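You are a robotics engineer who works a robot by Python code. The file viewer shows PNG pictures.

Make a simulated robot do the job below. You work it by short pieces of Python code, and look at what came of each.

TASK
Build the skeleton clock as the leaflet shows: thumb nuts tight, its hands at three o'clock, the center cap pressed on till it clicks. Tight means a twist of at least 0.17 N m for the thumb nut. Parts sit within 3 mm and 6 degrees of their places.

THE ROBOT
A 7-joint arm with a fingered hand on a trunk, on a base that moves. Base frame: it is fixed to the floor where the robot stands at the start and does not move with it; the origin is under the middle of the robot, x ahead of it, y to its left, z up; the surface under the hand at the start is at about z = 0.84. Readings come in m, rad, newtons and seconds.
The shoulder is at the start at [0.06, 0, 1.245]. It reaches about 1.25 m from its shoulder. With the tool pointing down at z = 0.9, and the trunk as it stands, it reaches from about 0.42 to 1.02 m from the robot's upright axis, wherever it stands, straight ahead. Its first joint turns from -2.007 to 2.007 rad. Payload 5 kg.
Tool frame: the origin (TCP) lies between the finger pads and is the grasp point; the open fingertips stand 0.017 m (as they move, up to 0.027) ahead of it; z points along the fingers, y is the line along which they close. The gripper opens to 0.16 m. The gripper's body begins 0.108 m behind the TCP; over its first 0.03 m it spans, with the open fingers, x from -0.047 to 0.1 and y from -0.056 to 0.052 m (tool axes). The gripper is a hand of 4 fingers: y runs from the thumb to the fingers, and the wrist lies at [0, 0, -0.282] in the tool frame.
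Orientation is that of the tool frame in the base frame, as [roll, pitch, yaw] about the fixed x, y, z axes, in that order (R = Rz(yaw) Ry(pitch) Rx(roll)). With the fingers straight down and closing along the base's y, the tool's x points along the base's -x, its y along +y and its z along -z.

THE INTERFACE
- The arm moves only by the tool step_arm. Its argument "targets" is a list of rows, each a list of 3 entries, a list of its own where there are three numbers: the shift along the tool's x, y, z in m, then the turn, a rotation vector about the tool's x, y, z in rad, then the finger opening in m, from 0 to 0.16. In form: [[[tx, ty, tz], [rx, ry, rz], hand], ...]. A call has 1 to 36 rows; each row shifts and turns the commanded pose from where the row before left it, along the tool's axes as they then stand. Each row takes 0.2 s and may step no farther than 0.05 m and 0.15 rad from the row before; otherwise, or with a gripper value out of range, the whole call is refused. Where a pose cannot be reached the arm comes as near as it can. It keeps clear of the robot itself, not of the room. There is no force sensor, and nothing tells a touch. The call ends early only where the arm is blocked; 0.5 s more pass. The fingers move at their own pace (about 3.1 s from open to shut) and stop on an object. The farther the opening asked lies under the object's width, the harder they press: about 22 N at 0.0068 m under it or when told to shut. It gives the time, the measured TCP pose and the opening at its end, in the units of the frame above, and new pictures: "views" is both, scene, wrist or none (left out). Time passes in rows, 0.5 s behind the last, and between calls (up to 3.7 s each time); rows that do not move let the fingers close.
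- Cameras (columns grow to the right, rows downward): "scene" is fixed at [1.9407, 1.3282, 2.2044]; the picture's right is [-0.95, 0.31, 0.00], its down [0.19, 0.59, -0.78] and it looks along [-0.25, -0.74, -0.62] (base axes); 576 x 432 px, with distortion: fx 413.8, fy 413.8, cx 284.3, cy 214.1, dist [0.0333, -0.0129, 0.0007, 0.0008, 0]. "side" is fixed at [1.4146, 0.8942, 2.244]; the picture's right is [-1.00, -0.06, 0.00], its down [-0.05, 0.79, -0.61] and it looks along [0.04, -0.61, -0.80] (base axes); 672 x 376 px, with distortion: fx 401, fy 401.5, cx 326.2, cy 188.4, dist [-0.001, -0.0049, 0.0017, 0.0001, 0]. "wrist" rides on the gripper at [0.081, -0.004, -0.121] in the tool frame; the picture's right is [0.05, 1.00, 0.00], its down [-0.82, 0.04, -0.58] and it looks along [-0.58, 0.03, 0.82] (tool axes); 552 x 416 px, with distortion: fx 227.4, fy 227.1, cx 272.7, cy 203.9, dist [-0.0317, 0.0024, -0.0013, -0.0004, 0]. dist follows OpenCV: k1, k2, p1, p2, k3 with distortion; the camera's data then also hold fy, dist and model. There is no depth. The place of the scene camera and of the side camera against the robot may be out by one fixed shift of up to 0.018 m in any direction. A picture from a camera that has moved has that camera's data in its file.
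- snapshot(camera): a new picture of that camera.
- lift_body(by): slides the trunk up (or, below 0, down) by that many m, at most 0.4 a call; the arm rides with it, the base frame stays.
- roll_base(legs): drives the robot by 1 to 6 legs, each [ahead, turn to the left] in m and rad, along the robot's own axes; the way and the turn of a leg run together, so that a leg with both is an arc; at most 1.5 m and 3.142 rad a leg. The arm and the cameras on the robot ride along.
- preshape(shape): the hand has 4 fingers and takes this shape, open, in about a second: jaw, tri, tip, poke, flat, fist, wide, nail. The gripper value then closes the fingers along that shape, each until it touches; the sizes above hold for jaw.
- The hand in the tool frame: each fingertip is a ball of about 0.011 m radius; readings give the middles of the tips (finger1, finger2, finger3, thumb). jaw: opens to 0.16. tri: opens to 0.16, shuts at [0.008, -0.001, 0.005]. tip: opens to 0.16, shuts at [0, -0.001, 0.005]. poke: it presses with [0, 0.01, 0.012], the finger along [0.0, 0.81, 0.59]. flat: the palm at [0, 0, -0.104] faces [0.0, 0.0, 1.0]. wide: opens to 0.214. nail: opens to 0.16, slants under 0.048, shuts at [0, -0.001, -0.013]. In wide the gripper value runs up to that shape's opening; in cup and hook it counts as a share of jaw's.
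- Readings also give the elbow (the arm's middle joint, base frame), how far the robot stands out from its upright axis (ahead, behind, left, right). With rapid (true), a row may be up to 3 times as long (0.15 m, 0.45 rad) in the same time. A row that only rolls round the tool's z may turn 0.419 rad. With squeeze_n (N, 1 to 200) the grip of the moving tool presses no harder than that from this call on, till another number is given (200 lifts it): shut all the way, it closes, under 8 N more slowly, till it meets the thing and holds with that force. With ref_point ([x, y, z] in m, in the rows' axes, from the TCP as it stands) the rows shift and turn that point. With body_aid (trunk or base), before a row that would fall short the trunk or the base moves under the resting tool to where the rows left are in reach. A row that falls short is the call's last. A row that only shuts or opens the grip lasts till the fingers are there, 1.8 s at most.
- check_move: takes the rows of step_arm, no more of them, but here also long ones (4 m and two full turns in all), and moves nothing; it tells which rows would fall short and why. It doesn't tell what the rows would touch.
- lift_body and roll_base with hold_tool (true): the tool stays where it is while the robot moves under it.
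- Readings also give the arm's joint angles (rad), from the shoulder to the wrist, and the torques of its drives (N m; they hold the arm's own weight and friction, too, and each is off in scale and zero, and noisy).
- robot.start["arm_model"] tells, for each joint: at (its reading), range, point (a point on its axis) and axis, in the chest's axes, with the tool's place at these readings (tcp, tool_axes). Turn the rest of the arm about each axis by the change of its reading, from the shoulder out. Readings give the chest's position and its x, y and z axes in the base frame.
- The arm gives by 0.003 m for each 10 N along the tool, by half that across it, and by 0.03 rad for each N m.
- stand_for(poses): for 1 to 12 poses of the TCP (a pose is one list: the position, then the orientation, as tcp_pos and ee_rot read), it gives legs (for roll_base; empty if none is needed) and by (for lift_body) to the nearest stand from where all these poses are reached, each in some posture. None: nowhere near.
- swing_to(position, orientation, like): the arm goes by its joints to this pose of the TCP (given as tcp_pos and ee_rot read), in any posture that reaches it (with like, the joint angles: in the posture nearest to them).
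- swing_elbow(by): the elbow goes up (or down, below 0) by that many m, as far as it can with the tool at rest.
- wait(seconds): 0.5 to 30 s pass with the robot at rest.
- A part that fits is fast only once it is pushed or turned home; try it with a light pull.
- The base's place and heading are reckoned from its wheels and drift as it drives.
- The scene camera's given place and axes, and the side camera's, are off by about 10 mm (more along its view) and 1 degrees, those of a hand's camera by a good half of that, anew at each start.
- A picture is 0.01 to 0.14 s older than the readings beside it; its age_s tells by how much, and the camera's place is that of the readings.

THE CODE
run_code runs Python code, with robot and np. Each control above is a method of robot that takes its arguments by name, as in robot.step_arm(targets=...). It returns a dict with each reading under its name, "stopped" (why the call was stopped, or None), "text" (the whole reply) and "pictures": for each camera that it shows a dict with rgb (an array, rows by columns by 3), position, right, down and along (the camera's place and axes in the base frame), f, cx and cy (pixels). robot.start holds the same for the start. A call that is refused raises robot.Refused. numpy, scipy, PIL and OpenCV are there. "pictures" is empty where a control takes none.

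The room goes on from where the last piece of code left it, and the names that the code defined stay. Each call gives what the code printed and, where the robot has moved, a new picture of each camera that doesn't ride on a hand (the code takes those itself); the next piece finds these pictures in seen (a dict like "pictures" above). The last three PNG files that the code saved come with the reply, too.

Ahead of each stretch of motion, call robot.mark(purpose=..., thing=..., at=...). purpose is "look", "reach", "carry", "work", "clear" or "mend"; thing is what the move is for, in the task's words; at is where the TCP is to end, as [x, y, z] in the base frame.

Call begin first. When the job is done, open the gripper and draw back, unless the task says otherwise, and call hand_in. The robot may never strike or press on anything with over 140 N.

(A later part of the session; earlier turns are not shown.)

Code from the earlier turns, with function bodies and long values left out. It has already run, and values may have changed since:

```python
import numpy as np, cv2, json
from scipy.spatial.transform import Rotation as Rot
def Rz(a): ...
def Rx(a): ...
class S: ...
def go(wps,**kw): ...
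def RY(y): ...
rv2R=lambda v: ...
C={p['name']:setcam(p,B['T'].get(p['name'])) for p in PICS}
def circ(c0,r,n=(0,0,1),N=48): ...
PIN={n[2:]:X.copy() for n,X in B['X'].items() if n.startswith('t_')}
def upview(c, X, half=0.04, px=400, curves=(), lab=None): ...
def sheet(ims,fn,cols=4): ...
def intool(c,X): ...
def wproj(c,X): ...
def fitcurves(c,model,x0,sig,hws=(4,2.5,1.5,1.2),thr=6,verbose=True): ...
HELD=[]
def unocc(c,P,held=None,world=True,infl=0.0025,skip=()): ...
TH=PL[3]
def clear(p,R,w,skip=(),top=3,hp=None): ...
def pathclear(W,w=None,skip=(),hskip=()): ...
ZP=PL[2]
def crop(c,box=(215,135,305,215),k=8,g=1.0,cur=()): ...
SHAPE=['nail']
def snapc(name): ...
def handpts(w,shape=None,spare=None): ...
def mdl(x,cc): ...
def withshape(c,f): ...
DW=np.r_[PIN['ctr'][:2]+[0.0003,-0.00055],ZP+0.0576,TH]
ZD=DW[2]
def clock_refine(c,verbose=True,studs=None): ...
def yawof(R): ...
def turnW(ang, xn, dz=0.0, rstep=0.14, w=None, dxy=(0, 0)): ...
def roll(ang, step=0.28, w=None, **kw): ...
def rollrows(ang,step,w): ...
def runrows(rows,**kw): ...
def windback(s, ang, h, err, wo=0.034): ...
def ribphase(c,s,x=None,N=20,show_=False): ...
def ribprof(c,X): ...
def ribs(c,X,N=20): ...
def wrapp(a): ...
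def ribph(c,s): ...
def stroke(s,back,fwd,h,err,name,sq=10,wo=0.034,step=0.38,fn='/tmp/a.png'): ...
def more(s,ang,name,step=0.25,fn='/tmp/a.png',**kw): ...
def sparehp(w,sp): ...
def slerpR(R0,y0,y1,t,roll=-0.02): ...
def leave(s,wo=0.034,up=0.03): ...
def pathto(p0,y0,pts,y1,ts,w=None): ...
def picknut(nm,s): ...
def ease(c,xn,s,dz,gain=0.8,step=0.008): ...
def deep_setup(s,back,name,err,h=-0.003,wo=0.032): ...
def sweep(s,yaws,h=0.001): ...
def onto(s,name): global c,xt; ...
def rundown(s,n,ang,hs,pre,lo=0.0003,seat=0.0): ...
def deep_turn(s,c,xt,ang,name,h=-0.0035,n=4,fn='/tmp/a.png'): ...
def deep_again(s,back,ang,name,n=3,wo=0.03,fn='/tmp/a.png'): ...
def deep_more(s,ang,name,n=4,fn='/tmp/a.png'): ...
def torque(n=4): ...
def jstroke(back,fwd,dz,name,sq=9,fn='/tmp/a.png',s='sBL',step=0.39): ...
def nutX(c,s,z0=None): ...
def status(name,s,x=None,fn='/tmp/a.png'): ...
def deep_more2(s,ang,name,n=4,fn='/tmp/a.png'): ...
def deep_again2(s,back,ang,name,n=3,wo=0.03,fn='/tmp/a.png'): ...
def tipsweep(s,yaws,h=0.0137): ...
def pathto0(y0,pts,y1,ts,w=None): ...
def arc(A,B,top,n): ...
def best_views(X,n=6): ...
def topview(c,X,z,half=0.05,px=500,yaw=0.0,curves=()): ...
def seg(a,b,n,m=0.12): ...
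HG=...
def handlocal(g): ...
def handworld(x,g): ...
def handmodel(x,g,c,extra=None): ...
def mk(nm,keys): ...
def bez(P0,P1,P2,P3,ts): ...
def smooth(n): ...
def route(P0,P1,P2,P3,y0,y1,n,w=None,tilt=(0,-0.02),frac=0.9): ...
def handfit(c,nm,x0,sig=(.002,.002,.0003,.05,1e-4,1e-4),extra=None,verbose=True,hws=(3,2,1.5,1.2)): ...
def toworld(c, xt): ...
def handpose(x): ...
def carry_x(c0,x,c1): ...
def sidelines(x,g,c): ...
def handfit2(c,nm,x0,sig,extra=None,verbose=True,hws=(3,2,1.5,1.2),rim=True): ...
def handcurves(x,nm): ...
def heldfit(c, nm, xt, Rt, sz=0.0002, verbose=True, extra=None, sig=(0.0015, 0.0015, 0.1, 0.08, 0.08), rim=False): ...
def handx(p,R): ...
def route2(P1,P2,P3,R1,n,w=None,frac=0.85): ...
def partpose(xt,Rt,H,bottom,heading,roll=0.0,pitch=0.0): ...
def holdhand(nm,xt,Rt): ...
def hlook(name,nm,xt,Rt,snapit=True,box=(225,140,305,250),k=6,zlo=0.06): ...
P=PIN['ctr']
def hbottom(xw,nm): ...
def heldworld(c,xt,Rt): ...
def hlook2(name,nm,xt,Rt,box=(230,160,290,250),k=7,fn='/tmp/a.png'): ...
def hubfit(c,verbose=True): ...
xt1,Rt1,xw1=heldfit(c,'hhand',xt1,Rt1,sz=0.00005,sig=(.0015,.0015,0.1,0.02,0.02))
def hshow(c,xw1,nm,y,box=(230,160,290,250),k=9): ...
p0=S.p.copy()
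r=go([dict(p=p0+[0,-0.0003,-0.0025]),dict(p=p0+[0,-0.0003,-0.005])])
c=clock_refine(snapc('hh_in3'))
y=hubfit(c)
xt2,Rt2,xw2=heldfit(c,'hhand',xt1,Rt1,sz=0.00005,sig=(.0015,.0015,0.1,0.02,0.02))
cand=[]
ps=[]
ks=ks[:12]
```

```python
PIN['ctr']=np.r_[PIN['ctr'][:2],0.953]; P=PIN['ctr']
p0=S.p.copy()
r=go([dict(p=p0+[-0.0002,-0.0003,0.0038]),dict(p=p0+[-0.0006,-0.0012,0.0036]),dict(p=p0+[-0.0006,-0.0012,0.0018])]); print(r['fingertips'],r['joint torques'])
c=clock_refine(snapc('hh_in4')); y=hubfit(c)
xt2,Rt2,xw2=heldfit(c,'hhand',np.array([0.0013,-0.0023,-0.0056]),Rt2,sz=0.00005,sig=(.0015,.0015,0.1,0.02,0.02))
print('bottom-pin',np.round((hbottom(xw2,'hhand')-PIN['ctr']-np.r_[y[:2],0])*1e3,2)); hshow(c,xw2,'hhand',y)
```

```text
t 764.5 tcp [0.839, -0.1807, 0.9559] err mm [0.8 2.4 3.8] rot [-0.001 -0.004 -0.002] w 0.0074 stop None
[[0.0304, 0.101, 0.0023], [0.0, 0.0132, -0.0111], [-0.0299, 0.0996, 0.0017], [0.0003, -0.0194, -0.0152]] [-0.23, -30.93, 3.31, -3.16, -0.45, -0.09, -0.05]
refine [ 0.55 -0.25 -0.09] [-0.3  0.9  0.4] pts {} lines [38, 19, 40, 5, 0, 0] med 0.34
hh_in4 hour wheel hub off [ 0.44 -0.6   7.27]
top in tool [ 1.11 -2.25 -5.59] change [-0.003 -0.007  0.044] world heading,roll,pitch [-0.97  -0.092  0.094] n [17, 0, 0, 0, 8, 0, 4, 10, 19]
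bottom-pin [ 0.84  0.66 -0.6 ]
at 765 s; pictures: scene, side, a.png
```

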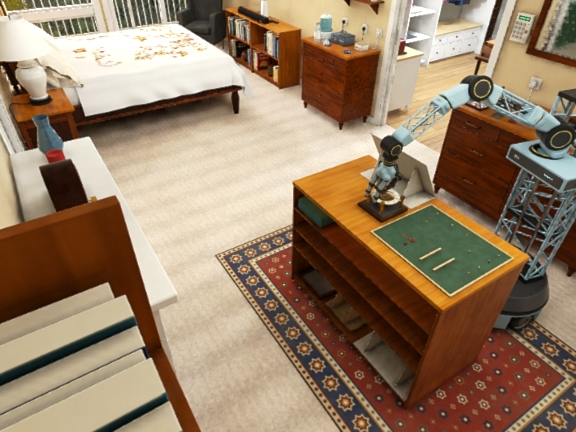

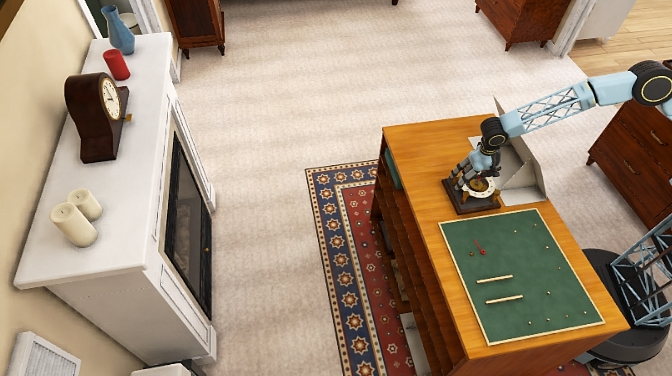

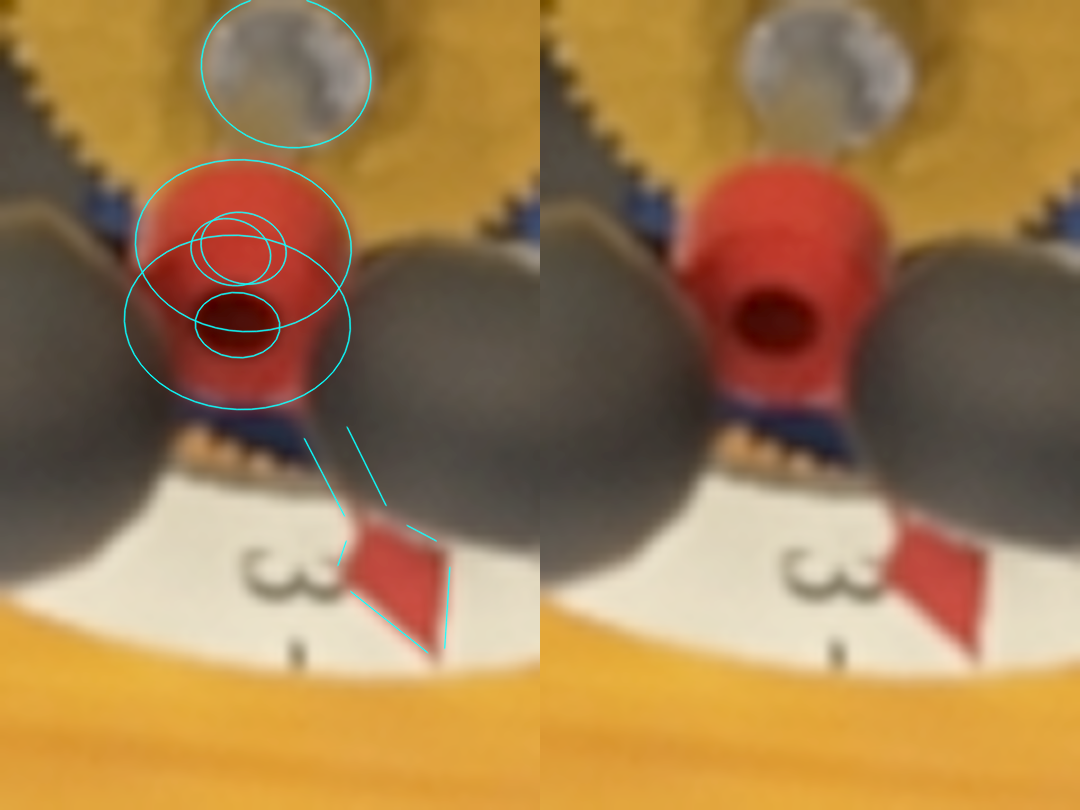

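```python
def realign(c,xw,nm,tgt,roll=0.0,pitch=0.0,dyaw=0.0,err=None):
    # commanded pose that brings the part's bottom centre to tgt with the given tilt
    p,R=c['T']; pp,Rp=handpose(xw); b_=hbottom(xw,nm); Q=Rz(xw[3]+dyaw)@rv2R(np.array([roll,pitch,0.]))@Rp.T
    p1=np.array(tgt)+Q@(p-b_); e=(p-S.p) if err is None else np.array(err)
    return dict(p=p1-e,R=Q@S.R)
pin=PIN['ctr']+[0.00043,-0.00055,0]
w_=realign(c,xw2,'hhand',pin+[0,0,0.0018],roll=-0.015,pitch=0.03,err=[-0.0001,0.0012,0.0002])
print(w_['p']-S.p,yawof(w_['R']),w_['R'][:,2],clear(w_['p'],w_['R'],0,skip=['pin_ctr'],hp=handpts(0.008,spare=0.1)))
r=go([dict(p=S.p+[0,0,0.0055]),w_]); print(r['fingertips'],r['joint torques'])
c=clock_refine(snapc('hh_in5')); y=hubfit(c)
xt2,Rt2,xw2=heldfit(c,'hhand',xt2+[-0.0003,0,0.0005],Rt2,sz=0.00005,sig=(.0015,.0015,0.1,0.02,0.02))
print('bottom-pin',np.round((hbottom(xw2,'hhand')-PIN['ctr']-np.r_[y[:2],0])*1e3,2)); hshow(c,xw2,'hhand',y,(230,155,290,245))
```

```text
[0.     0.0008 0.006 ] -1.3566856468836306 [-0.0074 -0.0751 -0.9971] [(17.4, 'snut_sTR', 'f30'), (22.8, 'snut_sTL', 'f10'), (25.9, 'pin_sTR', 'f30')]
t 765.4 tcp [0.8394, -0.1805, 0.9571] err mm [ 1.1  1.8 -1. ] rot [0.    0.007 0.002] w 0.0066 stop None
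[[0.0304, 0.101, 0.0023], [0.0007, 0.0122, -0.0113], [-0.0299, 0.0996, 0.0017], [-0.0004, -0.0188, -0.015]] [-1.11, -34.09, 5.74, -5.62, -0.15, -0.04, -0.08]
refine [-0.76 -0.   -0.18] [-1.   0.6  0.7] pts {} lines [36, 19, 40, 6, 0, 0] med 0.44
hh_in5 hour wheel hub off [ 0.45 -0.41  7.16]
top in tool [ 1.36 -2.52 -5.08] change [0.015 0.002 0.049] world heading,roll,pitch [-0.951 -0.021  0.085] n [16, 0, 0, 0, 4, 0, 2, 10, 19]
bottom-pin [-0.16  1.79  0.27]
at 765 s; pictures: scene, side, a.png
```

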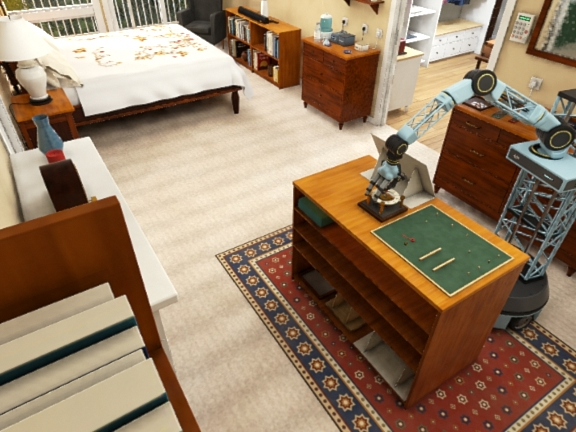

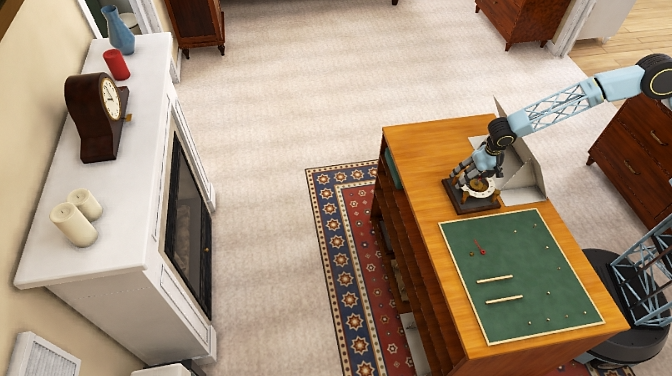

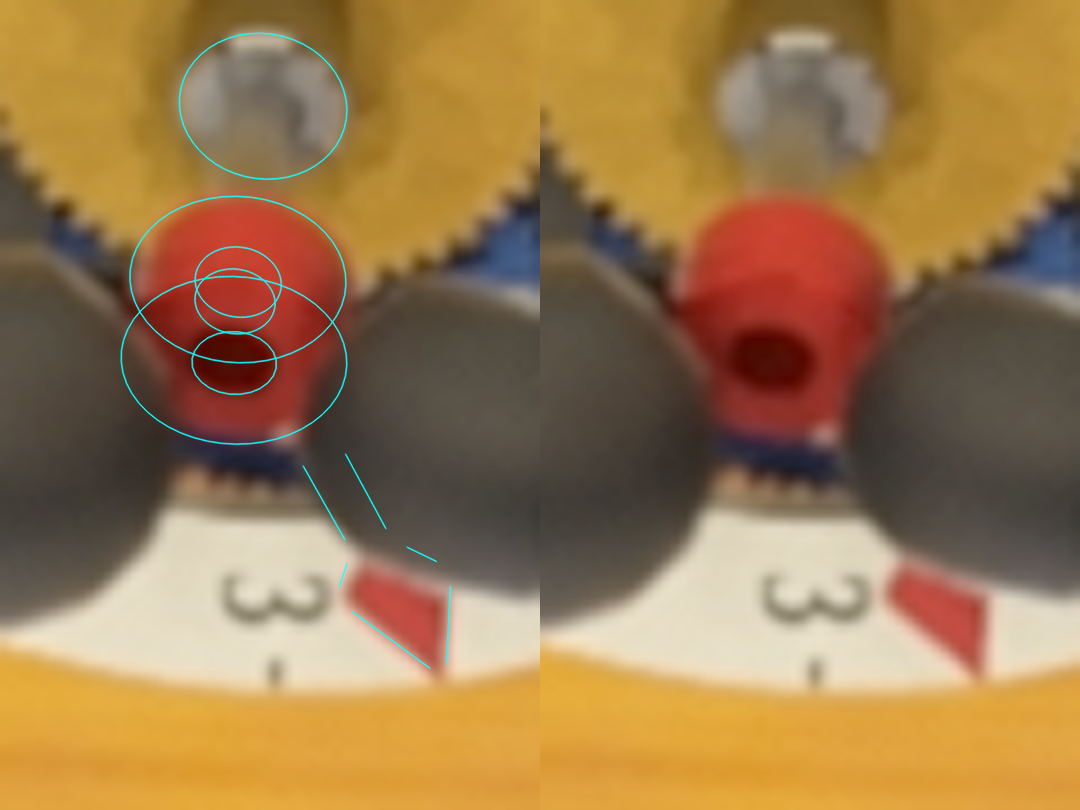

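```python
p0=S.p.copy()
r=go([dict(p=p0+[0.0003,-0.0012,0.0012]),dict(p=p0+[0.0004,-0.0013,-0.0012]),dict(p=p0+[0.0004,-0.0013,-0.004])]); print(r['fingertips'],r['joint torques'])
c=clock_refine(snapc('hh_in6')); y=hubfit(c)
xt2,Rt2,xw2=heldfit(c,'hhand',xt2+[-0.0003,0,0.0005],Rt2,sz=0.00005,sig=(.0015,.0015,0.1,0.02,0.02))
print('bottom-pin',np.round((hbottom(xw2,'hhand')-PIN['ctr']-np.r_[y[:2],0])*1e3,2)); hshow(c,xw2,'hhand',y,(230,155,290,245))
```

```text
t 766.3 tcp [0.8399, -0.1834, 0.9557] err mm [1.2 0.2 1.6] rot [0.001 0.005 0.002] w 0.0068 stop None
[[0.0304, 0.101, 0.0023], [0.0007, 0.0122, -0.0113], [-0.0299, 0.0996, 0.0017], [-0.0001, -0.0188, -0.0143]] [-2.59, -32.25, 4.59, -5.1, -0.14, -0.35, -0.01]
refine [-0.19 -0.05  0.39] [-0.4  1.   1.3] pts {} lines [35, 18, 40, 6, 0, 0] med 0.41
hh_in6 hour wheel hub off [ 0.46 -0.57  7.32]
top in tool [ 0.75 -2.48 -4.58] change [0.01  0.006 0.04 ] world heading,roll,pitch [-0.943 -0.012  0.126] n [17, 0, 0, 0, 2, 0, 0, 10, 19]
bottom-pin [ 0.58 -1.1  -0.97]
at 766 s; pictures: scene, side, a.png
```

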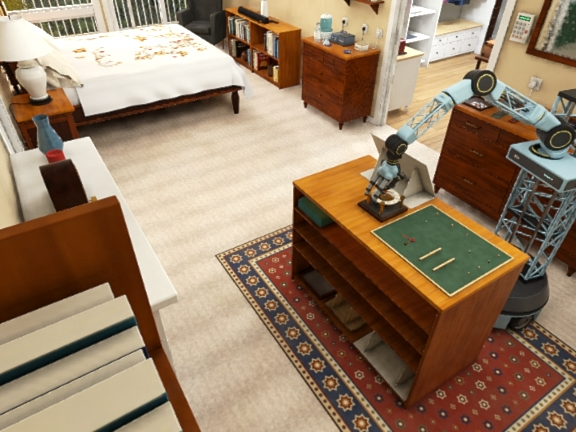

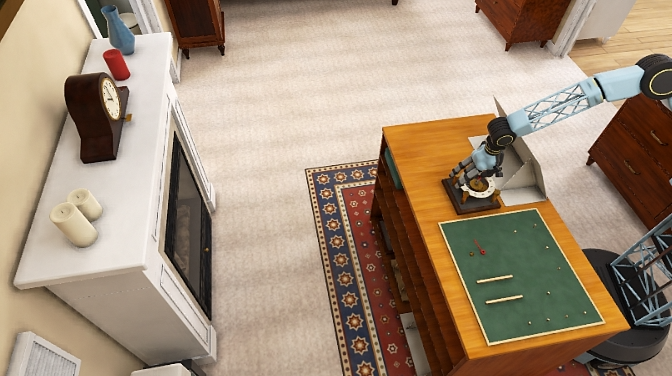

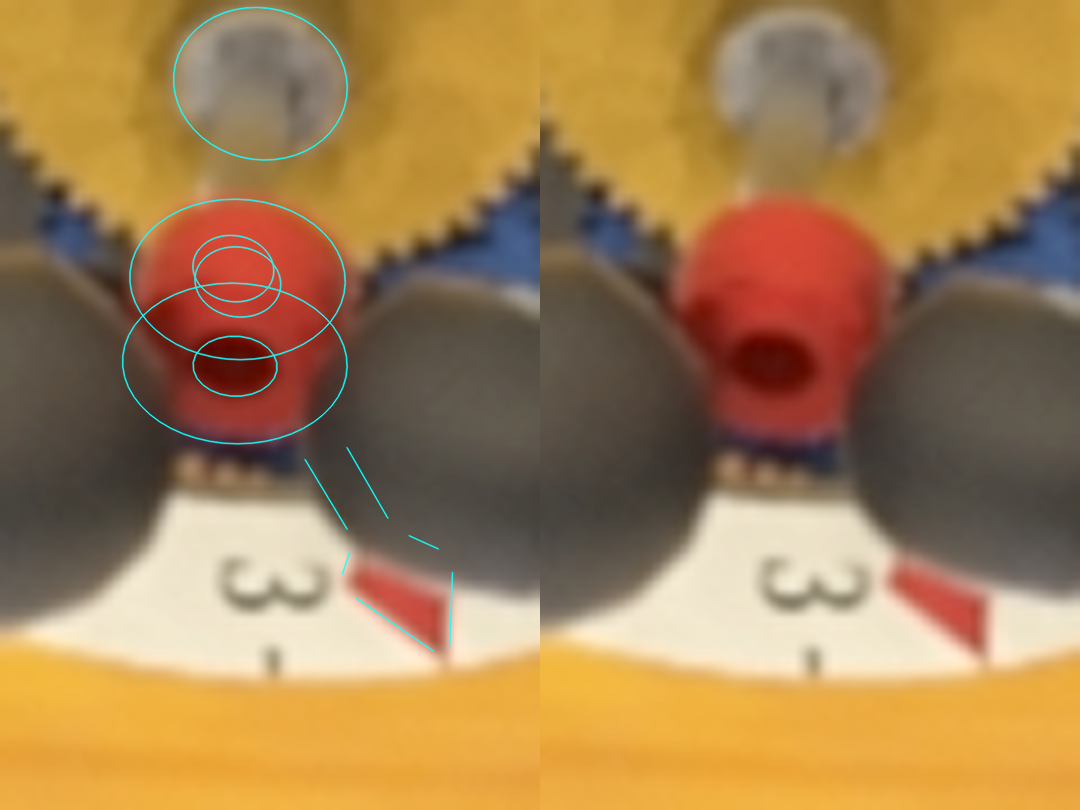

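```python
p0=S.p.copy()
r=go([dict(p=p0+[-0.0001,0.0003,0.0028]),dict(p=p0+[-0.0002,0.0005,0.001]),dict(p=p0+[-0.0002,0.0005,-0.001]),dict(p=p0+[-0.0002,0.0005,-0.0025])]); print(r['fingertips'],r['joint torques'])
c=clock_refine(snapc('hh_in7')); y=hubfit(c)
xt2,Rt2,xw2=heldfit(c,'hhand',xt2,Rt2,sz=0.00005,sig=(.0015,.0015,0.1,0.02,0.04))
print('bottom-pin',np.round((hbottom(xw2,'hhand')-PIN['ctr']-np.r_[y[:2],0])*1e3,2)); hshow(c,xw2,'hhand',y,(230,155,290,245))
```

```text
t 767.6 tcp [0.8397, -0.1818, 0.9531] err mm [1.2 1.3 1.5] rot [0.001 0.005 0.002] w 0.0076 stop None
[[0.0304, 0.101, 0.0023], [0.0001, 0.0122, -0.0121], [-0.0299, 0.0996, 0.0017], [-0.0001, -0.0188, -0.0143]] [-2.71, -30.7, 5.53, -4.08, -0.07, -0.73, 0.15]
refine [-0.61 -0.83  0.52] [-1.  1.  1.] pts {} lines [36, 18, 40, 6, 0, 0] med 0.36
hh_in7 hour wheel hub off [ 0.48 -0.74  7.24]
top in tool [-0.14 -1.92 -4.57] change [-0.026 -0.064 -0.003] world heading,roll,pitch [-0.965 -0.079  0.123] n [18, 0, 0, 0, 5, 0, 3, 10, 20]
bottom-pin [ 0.29 -1.3  -2.97]
at 768 s; pictures: scene, side, a.png
```

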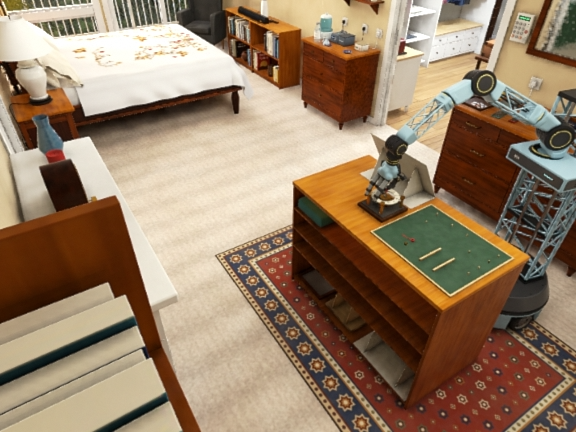

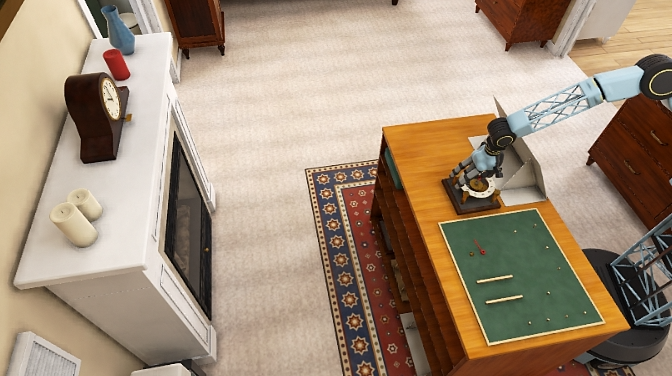

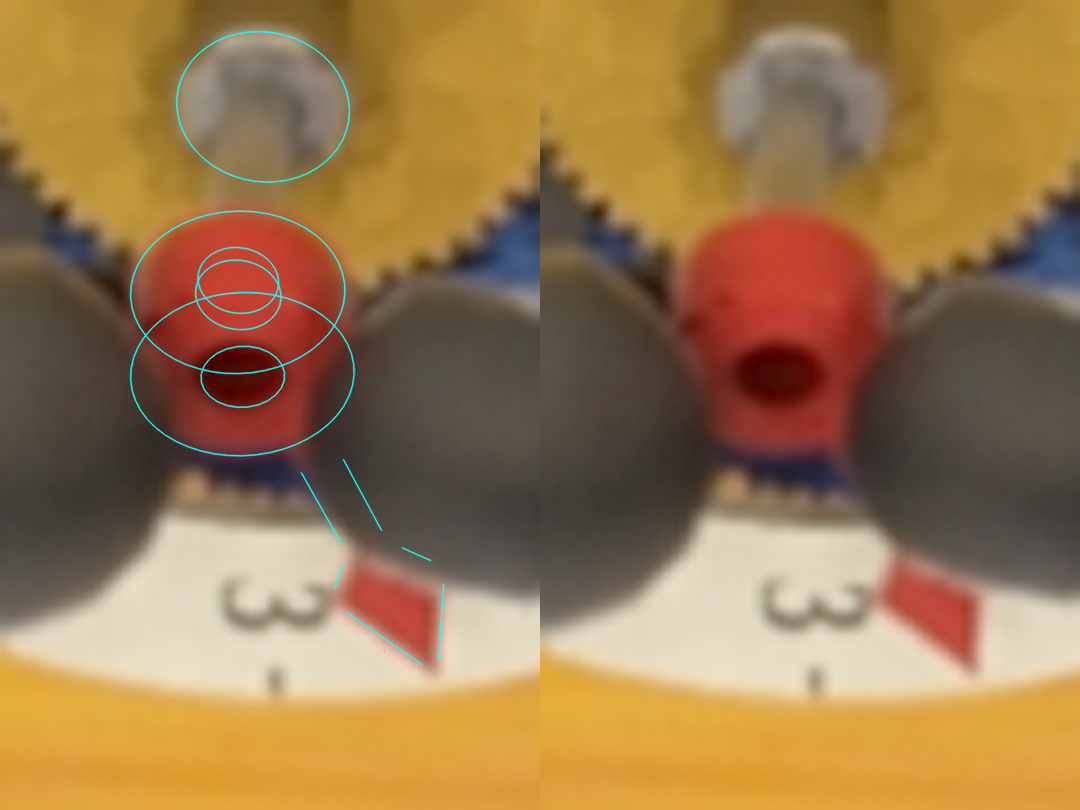

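```python
xt2,Rt2,xw2=heldfit(c,'hhand',np.array([0.0008,-0.0019,-0.0059]),Rt2,sz=0.00005,sig=(.0015,.0015,0.1,0.02,0.04))
b_=hbottom(xw2,'hhand'); print('bottom-pin',np.round((b_-PIN['ctr']-np.r_[y[:2],0])*1e3,2))
w_=realign(c,xw2,'hhand',b_+[-0.0005,0.0005,0],roll=-0.02,pitch=0.05)
print(w_['p']-S.p,w_['R'][:,2],clear(w_['p'],w_['R'],0,skip=['pin_ctr'],hp=handpts(0.008,spare=0.1)))
r=go([w_,dict(p=w_['p']+[0,0,-0.0015]),dict(p=w_['p']+[0,0,-0.003])]); print(r['fingertips'],r['joint torques'])
c=clock_refine(snapc('hh_in8')); y=hubfit(c)
xt2,Rt2,xw2=heldfit(c,'hhand',xt2,Rt2,sz=0.00005,sig=(.0015,.0015,0.1,0.02,0.04))
print('bottom-pin',np.round((hbottom(xw2,'hhand')-PIN['ctr']-np.r_[y[:2],0])*1e3,2)); hshow(c,xw2,'hhand',y,(230,155,290,245))
```

```text
top in tool [ 0.65 -1.9  -5.89] change [ 0.002 -0.01   0.008] world heading,roll,pitch [-0.963 -0.089  0.131] n [18, 0, 0, 0, 4, 0, 3, 10, 19]
bottom-pin [ 0.04 -0.42 -1.69]
[-0.0008  0.0006  0.0003] [ 0.0943 -0.1021 -0.9903] [(20.5, 'snut_sTR', 'f30'), (23.6, 'snut_sTL', 'f10'), (26.0, 'hourw', 'tnail')]
t 768.5 tcp [0.8388, -0.1825, 0.9509] err mm [ 1.2 -0.   2. ] rot [0.003 0.    0.003] w 0.0065 stop None
[[0.0304, 0.101, 0.0023], [0.0001, 0.0122, -0.0121], [-0.0299, 0.0996, 0.0017], [0.0, -0.0192, -0.0141]] [-2.48, -32.94, 4.38, -4.58, -0.32, -0.44, 0.11]
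refine [-0.9   0.27 -0.86] [-1.6  0.2  1.1] pts {} lines [34, 19, 40, 6, 0, 0] med 0.43
hh_in8 hour wheel hub off [ 0.53 -0.55  7.14]
top in tool [ 2.29 -1.84 -5.89] change [-0.015 -0.004  0.012] world heading,roll,pitch [-0.976 -0.019  0.06 ] n [7, 0, 0, 0, 2, 0, 1, 10, 19]
bottom-pin [-1.05  1.81 -6.65]
at 769 s; pictures: scene, side, a.png
```

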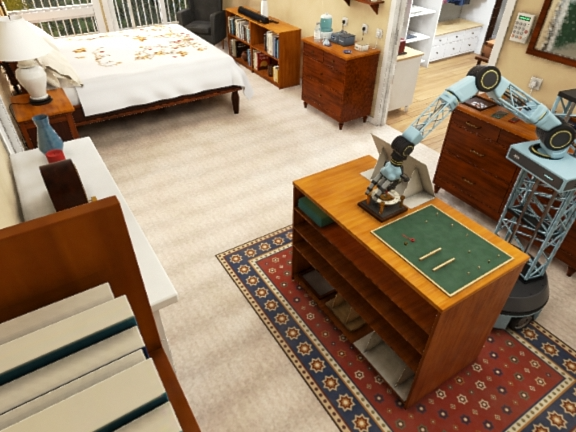

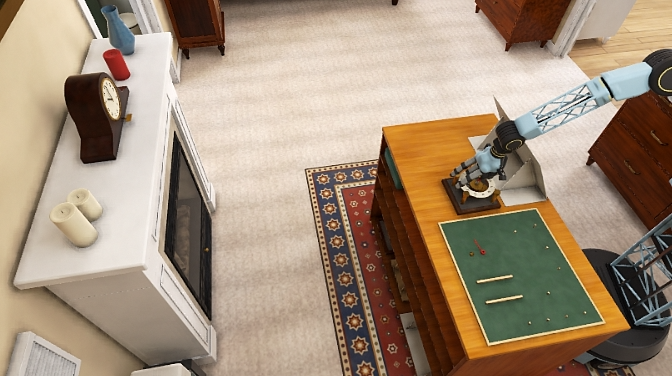

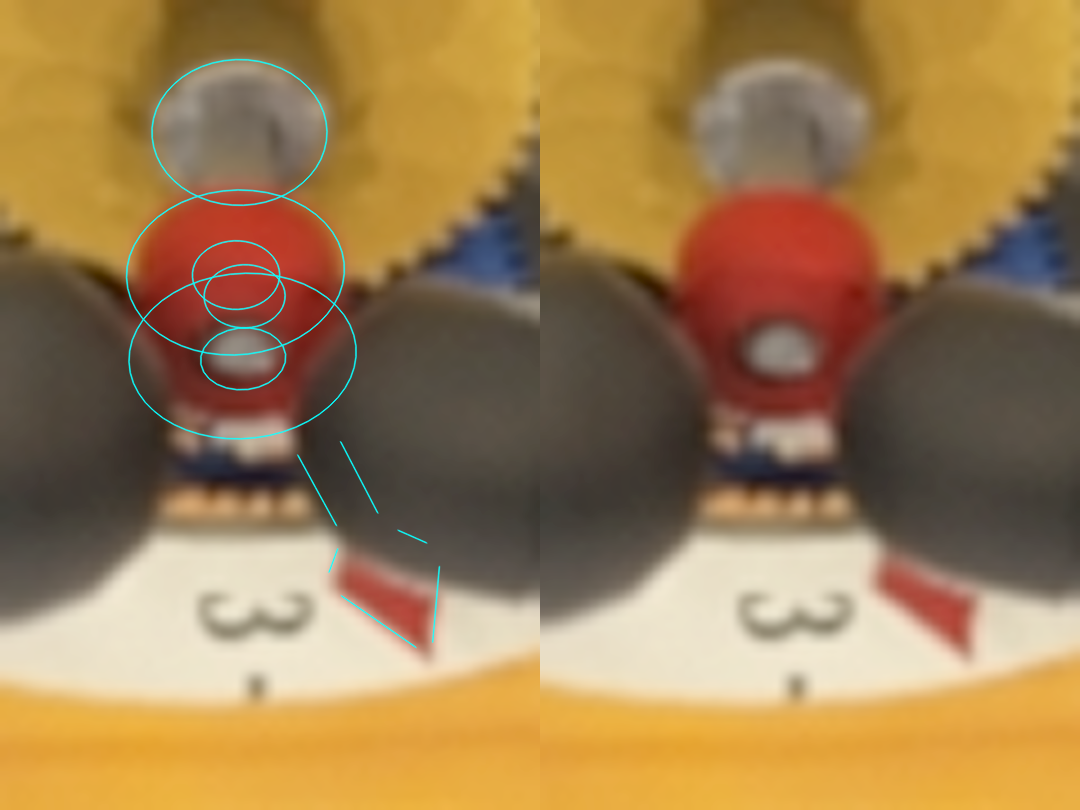

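```python
pin=PIN['ctr']+[0.0005,-0.00055,0]
top=np.r_[pin[:2],0.9535]; tt=intool(c,top); print('top in tool',np.round(tt*1e3,2),'tool axis',c['T'][1][:,2],yawof(c['T'][1]))
tt=np.array([0.0002,-0.002,tt[2]]); R1=RY(-1.335)@Rx(-0.03); e=np.array([0.0003,0.0008,0.0003])
rv=Rot.from_matrix(S.R.T@R1).as_rotvec(); W=[]
for t,zt in ((0.25,0.9505),(0.5,0.9465),(0.75,0.9425),(1,0.9385),(1,0.9352)):
    R_=S.R@rv2R(rv*t); W.append(dict(p=np.r_[pin[:2],zt]-R_@tt-e,R=R_))
HELD[:]=[]
print([np.round(w['p']-S.p,4) for w in W]); pathclear(W,w=0.007,skip=['pin_ctr'])
```

```text
top in tool [ 0.96 -1.73 -3.87] tool axis [ 0.0946 -0.1007 -0.9904] -1.3513701230826953
[array([-0.0001,  0.0017, -0.0024]), array([-0.0001,  0.0019, -0.0064]), array([-0.0002,  0.002 , -0.0105]), array([-0.0003,  0.0021, -0.0145]), array([-0.0003,  0.0021, -0.0178])]
[ 0.838 -0.181  0.946] (17.0, 'snut_sTR', 'f30') 
[ 0.837 -0.181  0.942] (13.9, 'snut_sTR', 'f30') 
[ 0.837 -0.181  0.938] (11.6, 'snut_sTR', 'f30') 
[ 0.837 -0.18   0.934] (9.0, 'hourw', 'tnail') 
[ 0.837 -0.18   0.931] (5.8, 'hourw', 'tnail')
at 769 s; pictures: none, as the robot has not moved
```

```python
for w in W: w['p']=w['p']+[0,-0.0005,0]
r=go(W); print(r['fingertips'],r['joint torques'])
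c=clock_refine(snapc('hh_seat')); 
def onpin(c,nm,z0,h0,sz=0.002,verbose=True):
    x=handfit2(c,nm,np.r_[pin[:2],z0,h0,0,0],(.0003,.0003,sz,.15,0.02,0.03),rim=False,verbose=False)
    if verbose: print('hub bottom above plate',round((x[2]-HG[nm]['H']-ZP)*1e3,2),'off pin',np.round((x[:2]-pin[:2])*1e3,2),'heading,roll,pitch',np.round(x[3:],3),'top in tool',np.round(intool(c,x[:3])*1e3,1),'n',[int(d[4].sum()) for d in fitcurves.D])
    return x
xs=onpin(c,'hhand',0.9345,-0.96)
sheet([crop(c,(230,155,290,245),9,1.3,handcurves(xs,'hhand')+[circ(pin,0.002)]),crop(c,(230,155,290,245),9,1.3)],'/tmp/a.png',2)
```

```text
t 769.9 tcp [0.8378, -0.1796, 0.9317] err mm [0.4 1.3 0.6] rot [-0.001  0.001  0.006] w 0.0064 stop None
[[0.0304, 0.101, 0.0023], [0.0001, 0.0122, -0.0121], [-0.0299, 0.0996, 0.0017], [0.0, -0.0192, -0.0141]] [-2.16, -32.38, 6.54, -3.96, -0.07, -0.34, -0.02]
refine [ 0.51 -0.3   0.22] [-0.8  0.6 -0.1] pts {} lines [46, 18, 40, 6, 0, 0] med 0.41
hub bottom above plate 57.72 off pin [ 0.16 -1.33] heading,roll,pitch [-0.931 -0.038 -0.027] top in tool [-1.  -2.6  0.2] n [16, 0, 0, 0, 8, 0, 4, 10, 20]
at 770 s; pictures: scene, side, a.png
```

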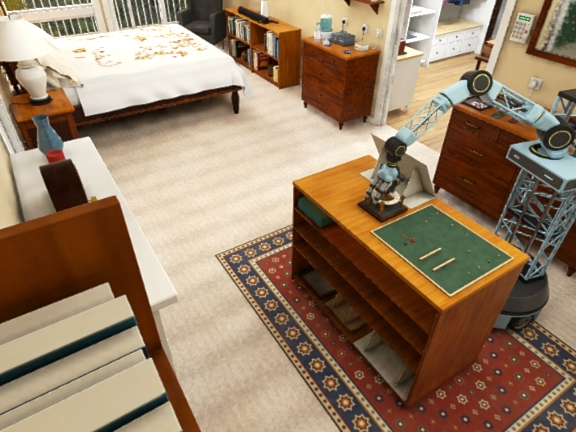

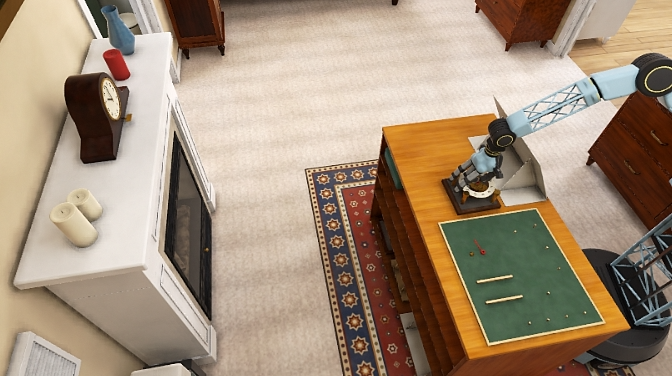

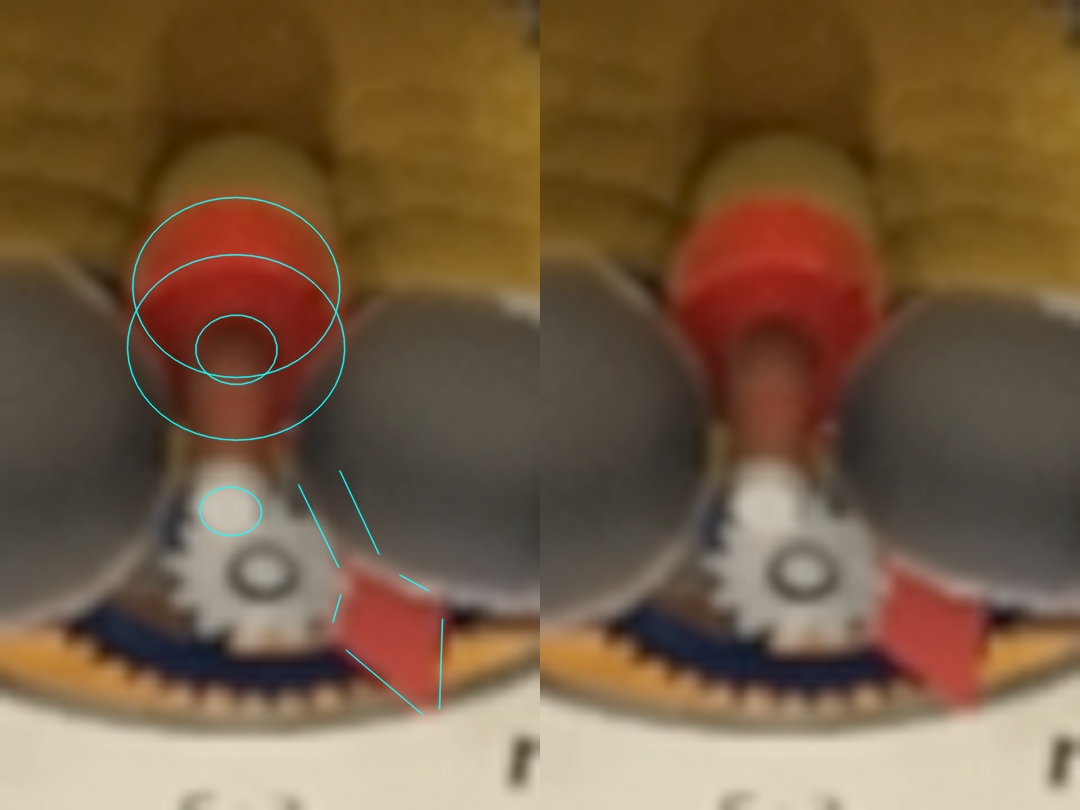

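```python
robot.mark(purpose='work',thing='hour hand (set to 3)',at=[float(v) for v in S.p])
r=runrows([[[0,0,0],[0,0,0],0.004]]*2); print(r['fingertips'])
def onpin(c,nm,z0,h0,sz=0.002,verbose=True):
    x=handfit2(c,nm,np.r_[pin[:2],z0,h0,0,0],(.00005,.00005,sz,.15,0.01,0.01),rim=False,verbose=False)
    if verbose: print('hub bottom above plate',round((x[2]-HG[nm]['H']-ZP)*1e3,2),'off pin',np.round((x[:2]-pin[:2])*1e3,2),'heading,roll,pitch',np.round(x[3:],3),'top in tool',np.round(intool(c,x[:3])*1e3,1),'n',[int(d[4].sum()) for d in fitcurves.D])
    return x
c=clock_refine(snapc('hh_seat2')); xs=onpin(c,'hhand',0.9345,-0.94)
sheet([crop(c,(230,155,290,245),9,1.3,handcurves(xs,'hhand')+[circ(pin,0.002)]),crop(c,(230,155,290,245),9,1.3)],'/tmp/a.png',2)
print(TH,DW)
```

```text
t 770.4 tcp [0.8377, -0.1796, 0.9317] err mm [0.3 1.3 0.6] rot [-0.001  0.001  0.004] w 0.0063 stop None
[[0.0304, 0.101, 0.0023], [0.0001, 0.0122, -0.0121], [-0.0299, 0.0996, 0.0017], [0.0, -0.0192, -0.0141]]
refine [ 0.54 -0.32  0.23] [-0.8  0.5  0.4] pts {} lines [46, 18, 40, 6, 0, 0] med 0.44
hub bottom above plate 60.15 off pin [ 0.02 -0.01] heading,roll,pitch [-0.933 -0.067 -0.004] top in tool [ 0.3 -2.3 -2.1] n [16, 0, 0, 0, 8, 0, 4, 10, 19]
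0.2547597972257315 [ 0.8354 -0.1799  0.9228  0.2548]
at 770 s; pictures: scene, side, a.png
```

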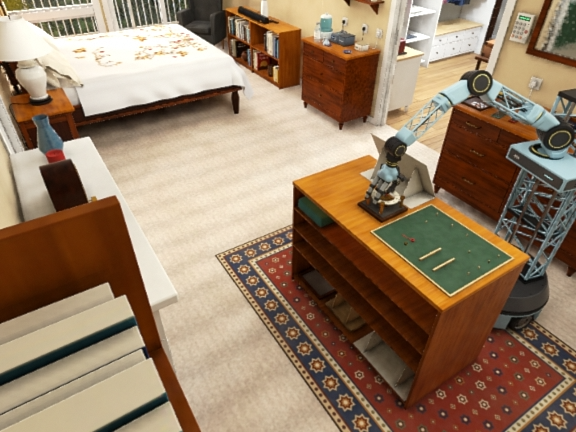

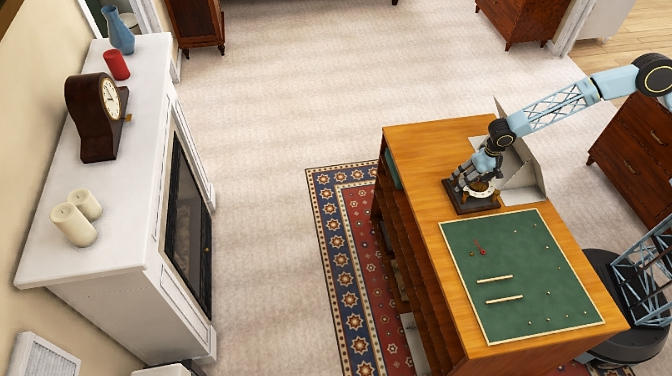

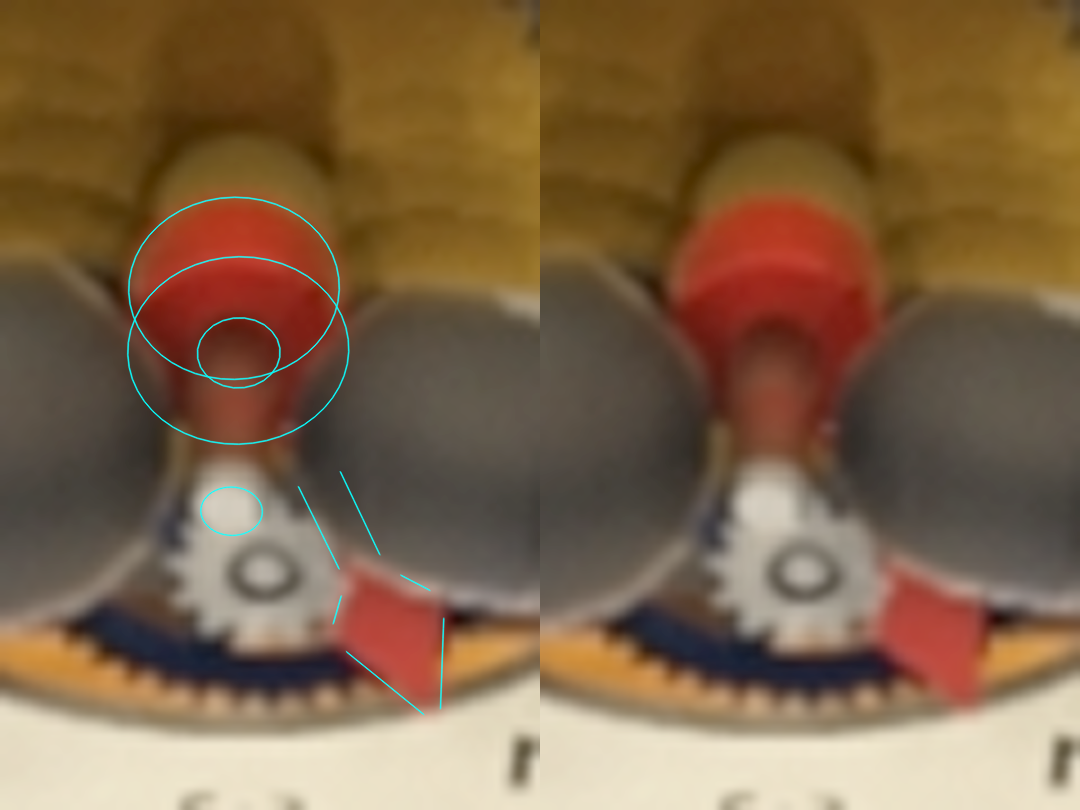

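```python
r=runrows([[[0,0,0],[0,0,0],0.021],[[0.0002,-0.0005,0.0068],[0,0,0],0.021],[[0,0,0],[0,0,0],0.0135]],squeeze_n=5); print(r['fingertips'])
c=clock_refine(snapc('hh_re')); xs=onpin(c,'hhand',0.9343,-0.94)
sheet([crop(c,(230,165,290,255),9,1.3,handcurves(xs,'hhand')+[circ(pin,0.002)]),crop(c,(230,165,290,255),9,1.3)],'/tmp/a.png',2)
```

```text
t 773.2 tcp [0.8366, -0.1806, 0.9243] err mm [-0.4  0.2  0. ] rot [-0.001  0.001  0.004] w 0.0129 stop None
[[0.0297, 0.1088, -0.0038], [-0.0004, 0.0149, -0.0132], [-0.0306, 0.1118, -0.0041], [-0.0003, -0.0207, -0.0137]]
refine [0.28 0.16 0.42] [-0.5  0.5  1.3] pts {} lines [47, 18, 40, 6, 0, 0] med 0.36
hub bottom above plate 60.34 off pin [ 0.46 -0.01] heading,roll,pitch [-0.908 -0.074  0.013] top in tool [ 0.5 -1.  -9.7] n [22, 0, 3, 4, 10, 10, 4, 10, 19]
at 773 s; pictures: scene, side, a.png
```

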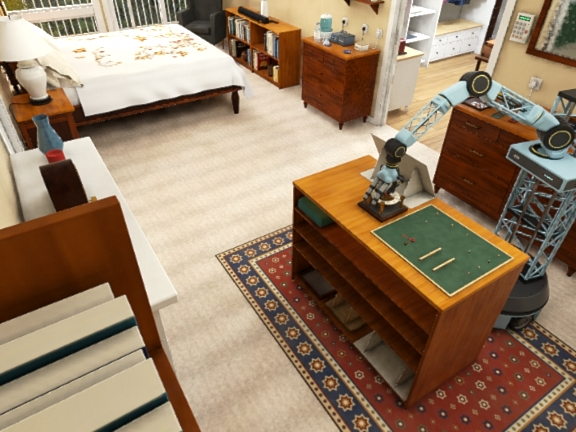

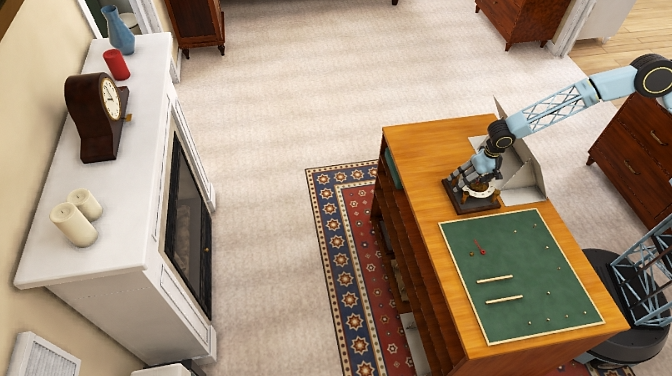

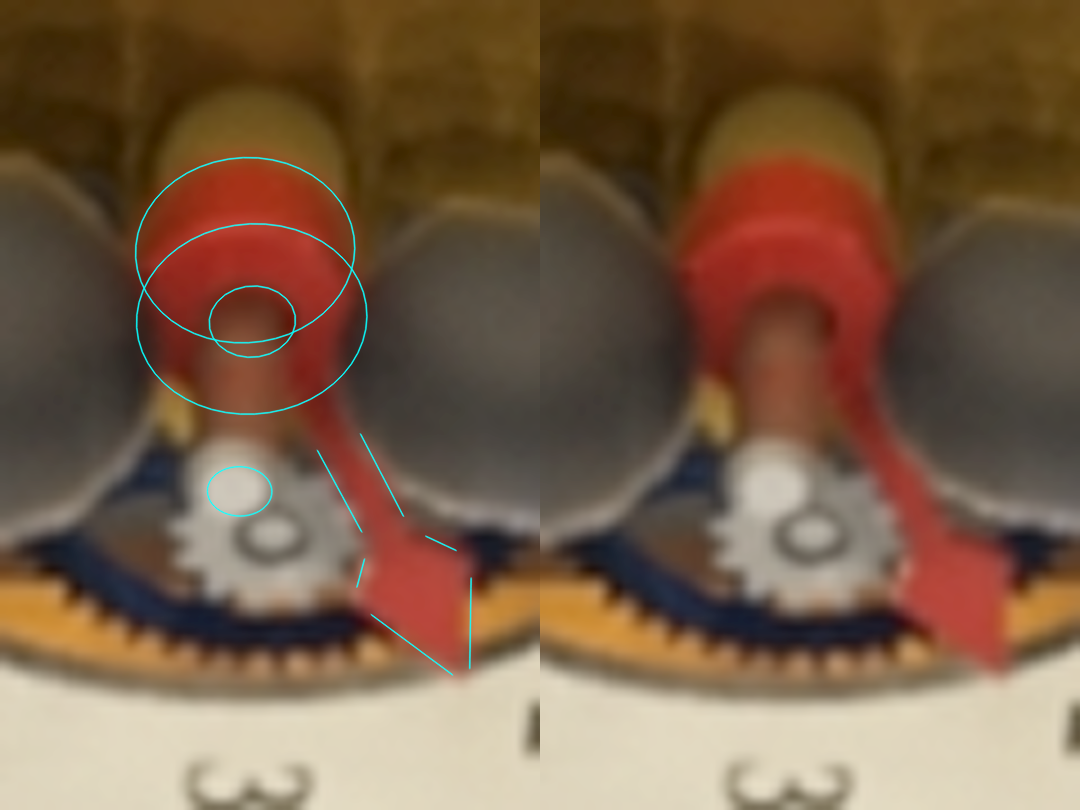

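```python
print(c['tips'])
hubc=np.r_[pin[:2],0.934]; tt=intool(c,hubc); e=c['T'][0]-S.p
for tl in (-0.03,-0.1,-0.15,-0.2):
    out=[]
    for yw in np.arange(-1.35,-1.8,-0.08):
        R_=RY(yw)@Rx(tl); p_=hubc-R_@tt
        out.append([clear(p_,R_,0,skip=['pin_ctr','hourw','cannon'],top=1,hp=handpts(0.013,spare=sp))[0][0] for sp in (0.1,0.109)])
    print(tl,out,clear(p_,R_,0,skip=['pin_ctr'],top=3,hp=handpts(0.013,spare=0.109)))
```

```text
[[ 0.0297  0.1088 -0.0038]
 [-0.0004  0.0149 -0.0132]
 [-0.0306  0.1118 -0.0041]
 [-0.0003 -0.0207 -0.0137]]
-0.03 [[1.2, 1.2], [-1.7, 1.2], [-6.4, 1.2], [-8.3, 0.2], [-7.8, 0.1], [-4.6, 1.2]] [(1.1, 'hourw', 'tnail'), (1.2, 'dial', 'tnail'), (2.1, 'snut_sTR', 'f30')]
-0.1 [[0.4, 0.4], [0.4, 0.4], [-3.2, 0.4], [-5.5, 0.4], [-5.3, 0.4], [-2.2, 0.4]] [(0.3, 'hourw', 'tnail'), (0.4, 'dial', 'tnail'), (5.5, 'snut_sTR', 'f30')]
-0.15 [[-0.2, -0.2], [-0.2, -0.2], [-0.9, -0.2], [-2.9, -0.2], [-2.9, -0.2], [-0.3, -0.2]] [(-0.3, 'hourw', 'tnail'), (-0.2, 'dial', 'tnail'), (8.2, 'snut_sTR', 'f30')]
-0.2 [[-0.7, -0.7], [-0.7, -0.7], [-0.7, -0.7], [-0.7, -0.7], [-0.7, -0.7], [-0.7, -0.7]] [(-0.9, 'hourw', 'tnail'), (-0.7, 'dial', 'tnail'), (11.1, 'snut_sTR', 'f30')]
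at 773 s; pictures: none, as the robot has not moved
```

```python
y0=yawof(S.R); H3=TH-np.pi/2; ang=H3-xs[3]; print(y0,ang)
tt2=np.array([0.0003,-0.0013,tt[2]]); W=[]
for t,tl in ((0.1,-0.08),(0.3,-0.12),(0.55,-0.12),(0.8,-0.12),(1,-0.12)):
    R_=RY(y0+ang*t)@Rx(tl); W.append(dict(p=hubc-R_@tt2-np.array([0.0001,0.001,0.0003]),R=R_,rstep=0.149))
r=go(W); print(r['fingertips'])
c=clock_refine(snapc('hh_turn')); xs=onpin(c,'hhand',0.9343,-1.3)
tick=lambda a:np.array([np.r_[pin[:2],ZD]+rr*np.array([np.cos(a),np.sin(a),0]) for rr in (0.05,0.075)])
sheet([crop(c,(225,165,295,275),7,1.3,handcurves(xs,'hhand')+[circ(pin,0.002),tick(H3)]),crop(c,(225,165,295,275),7,1.3)],'/tmp/a.png',2)
```

```text
-1.3350000000000002 -0.40800734093446867
t 775.1 tcp [0.8369, -0.1803, 0.9245] err mm [-0.9  1.3 -0.2] rot [-0.    -0.002  0.004] w 0.0137 stop None
[[0.0299, 0.124, -0.015], [0.0001, 0.0168, -0.0113], [-0.0301, 0.1239, -0.0142], [-0.0003, -0.0207, -0.0137]]
refine [ 0.06 -0.05  0.14] [-0.4  1.1  1.5] pts {} lines [44, 17, 37, 4, 0, 0] med 0.31
hub bottom above plate 61.04 off pin [ 0.01 -0.02] heading,roll,pitch [-1.301 -0.045  0.016] top in tool [ -0.8  -0.9 -10.5] n [21, 0, 10, 4, 10, 10, 4, 10, 18]
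at 775 s; pictures: scene, side, a.png
```

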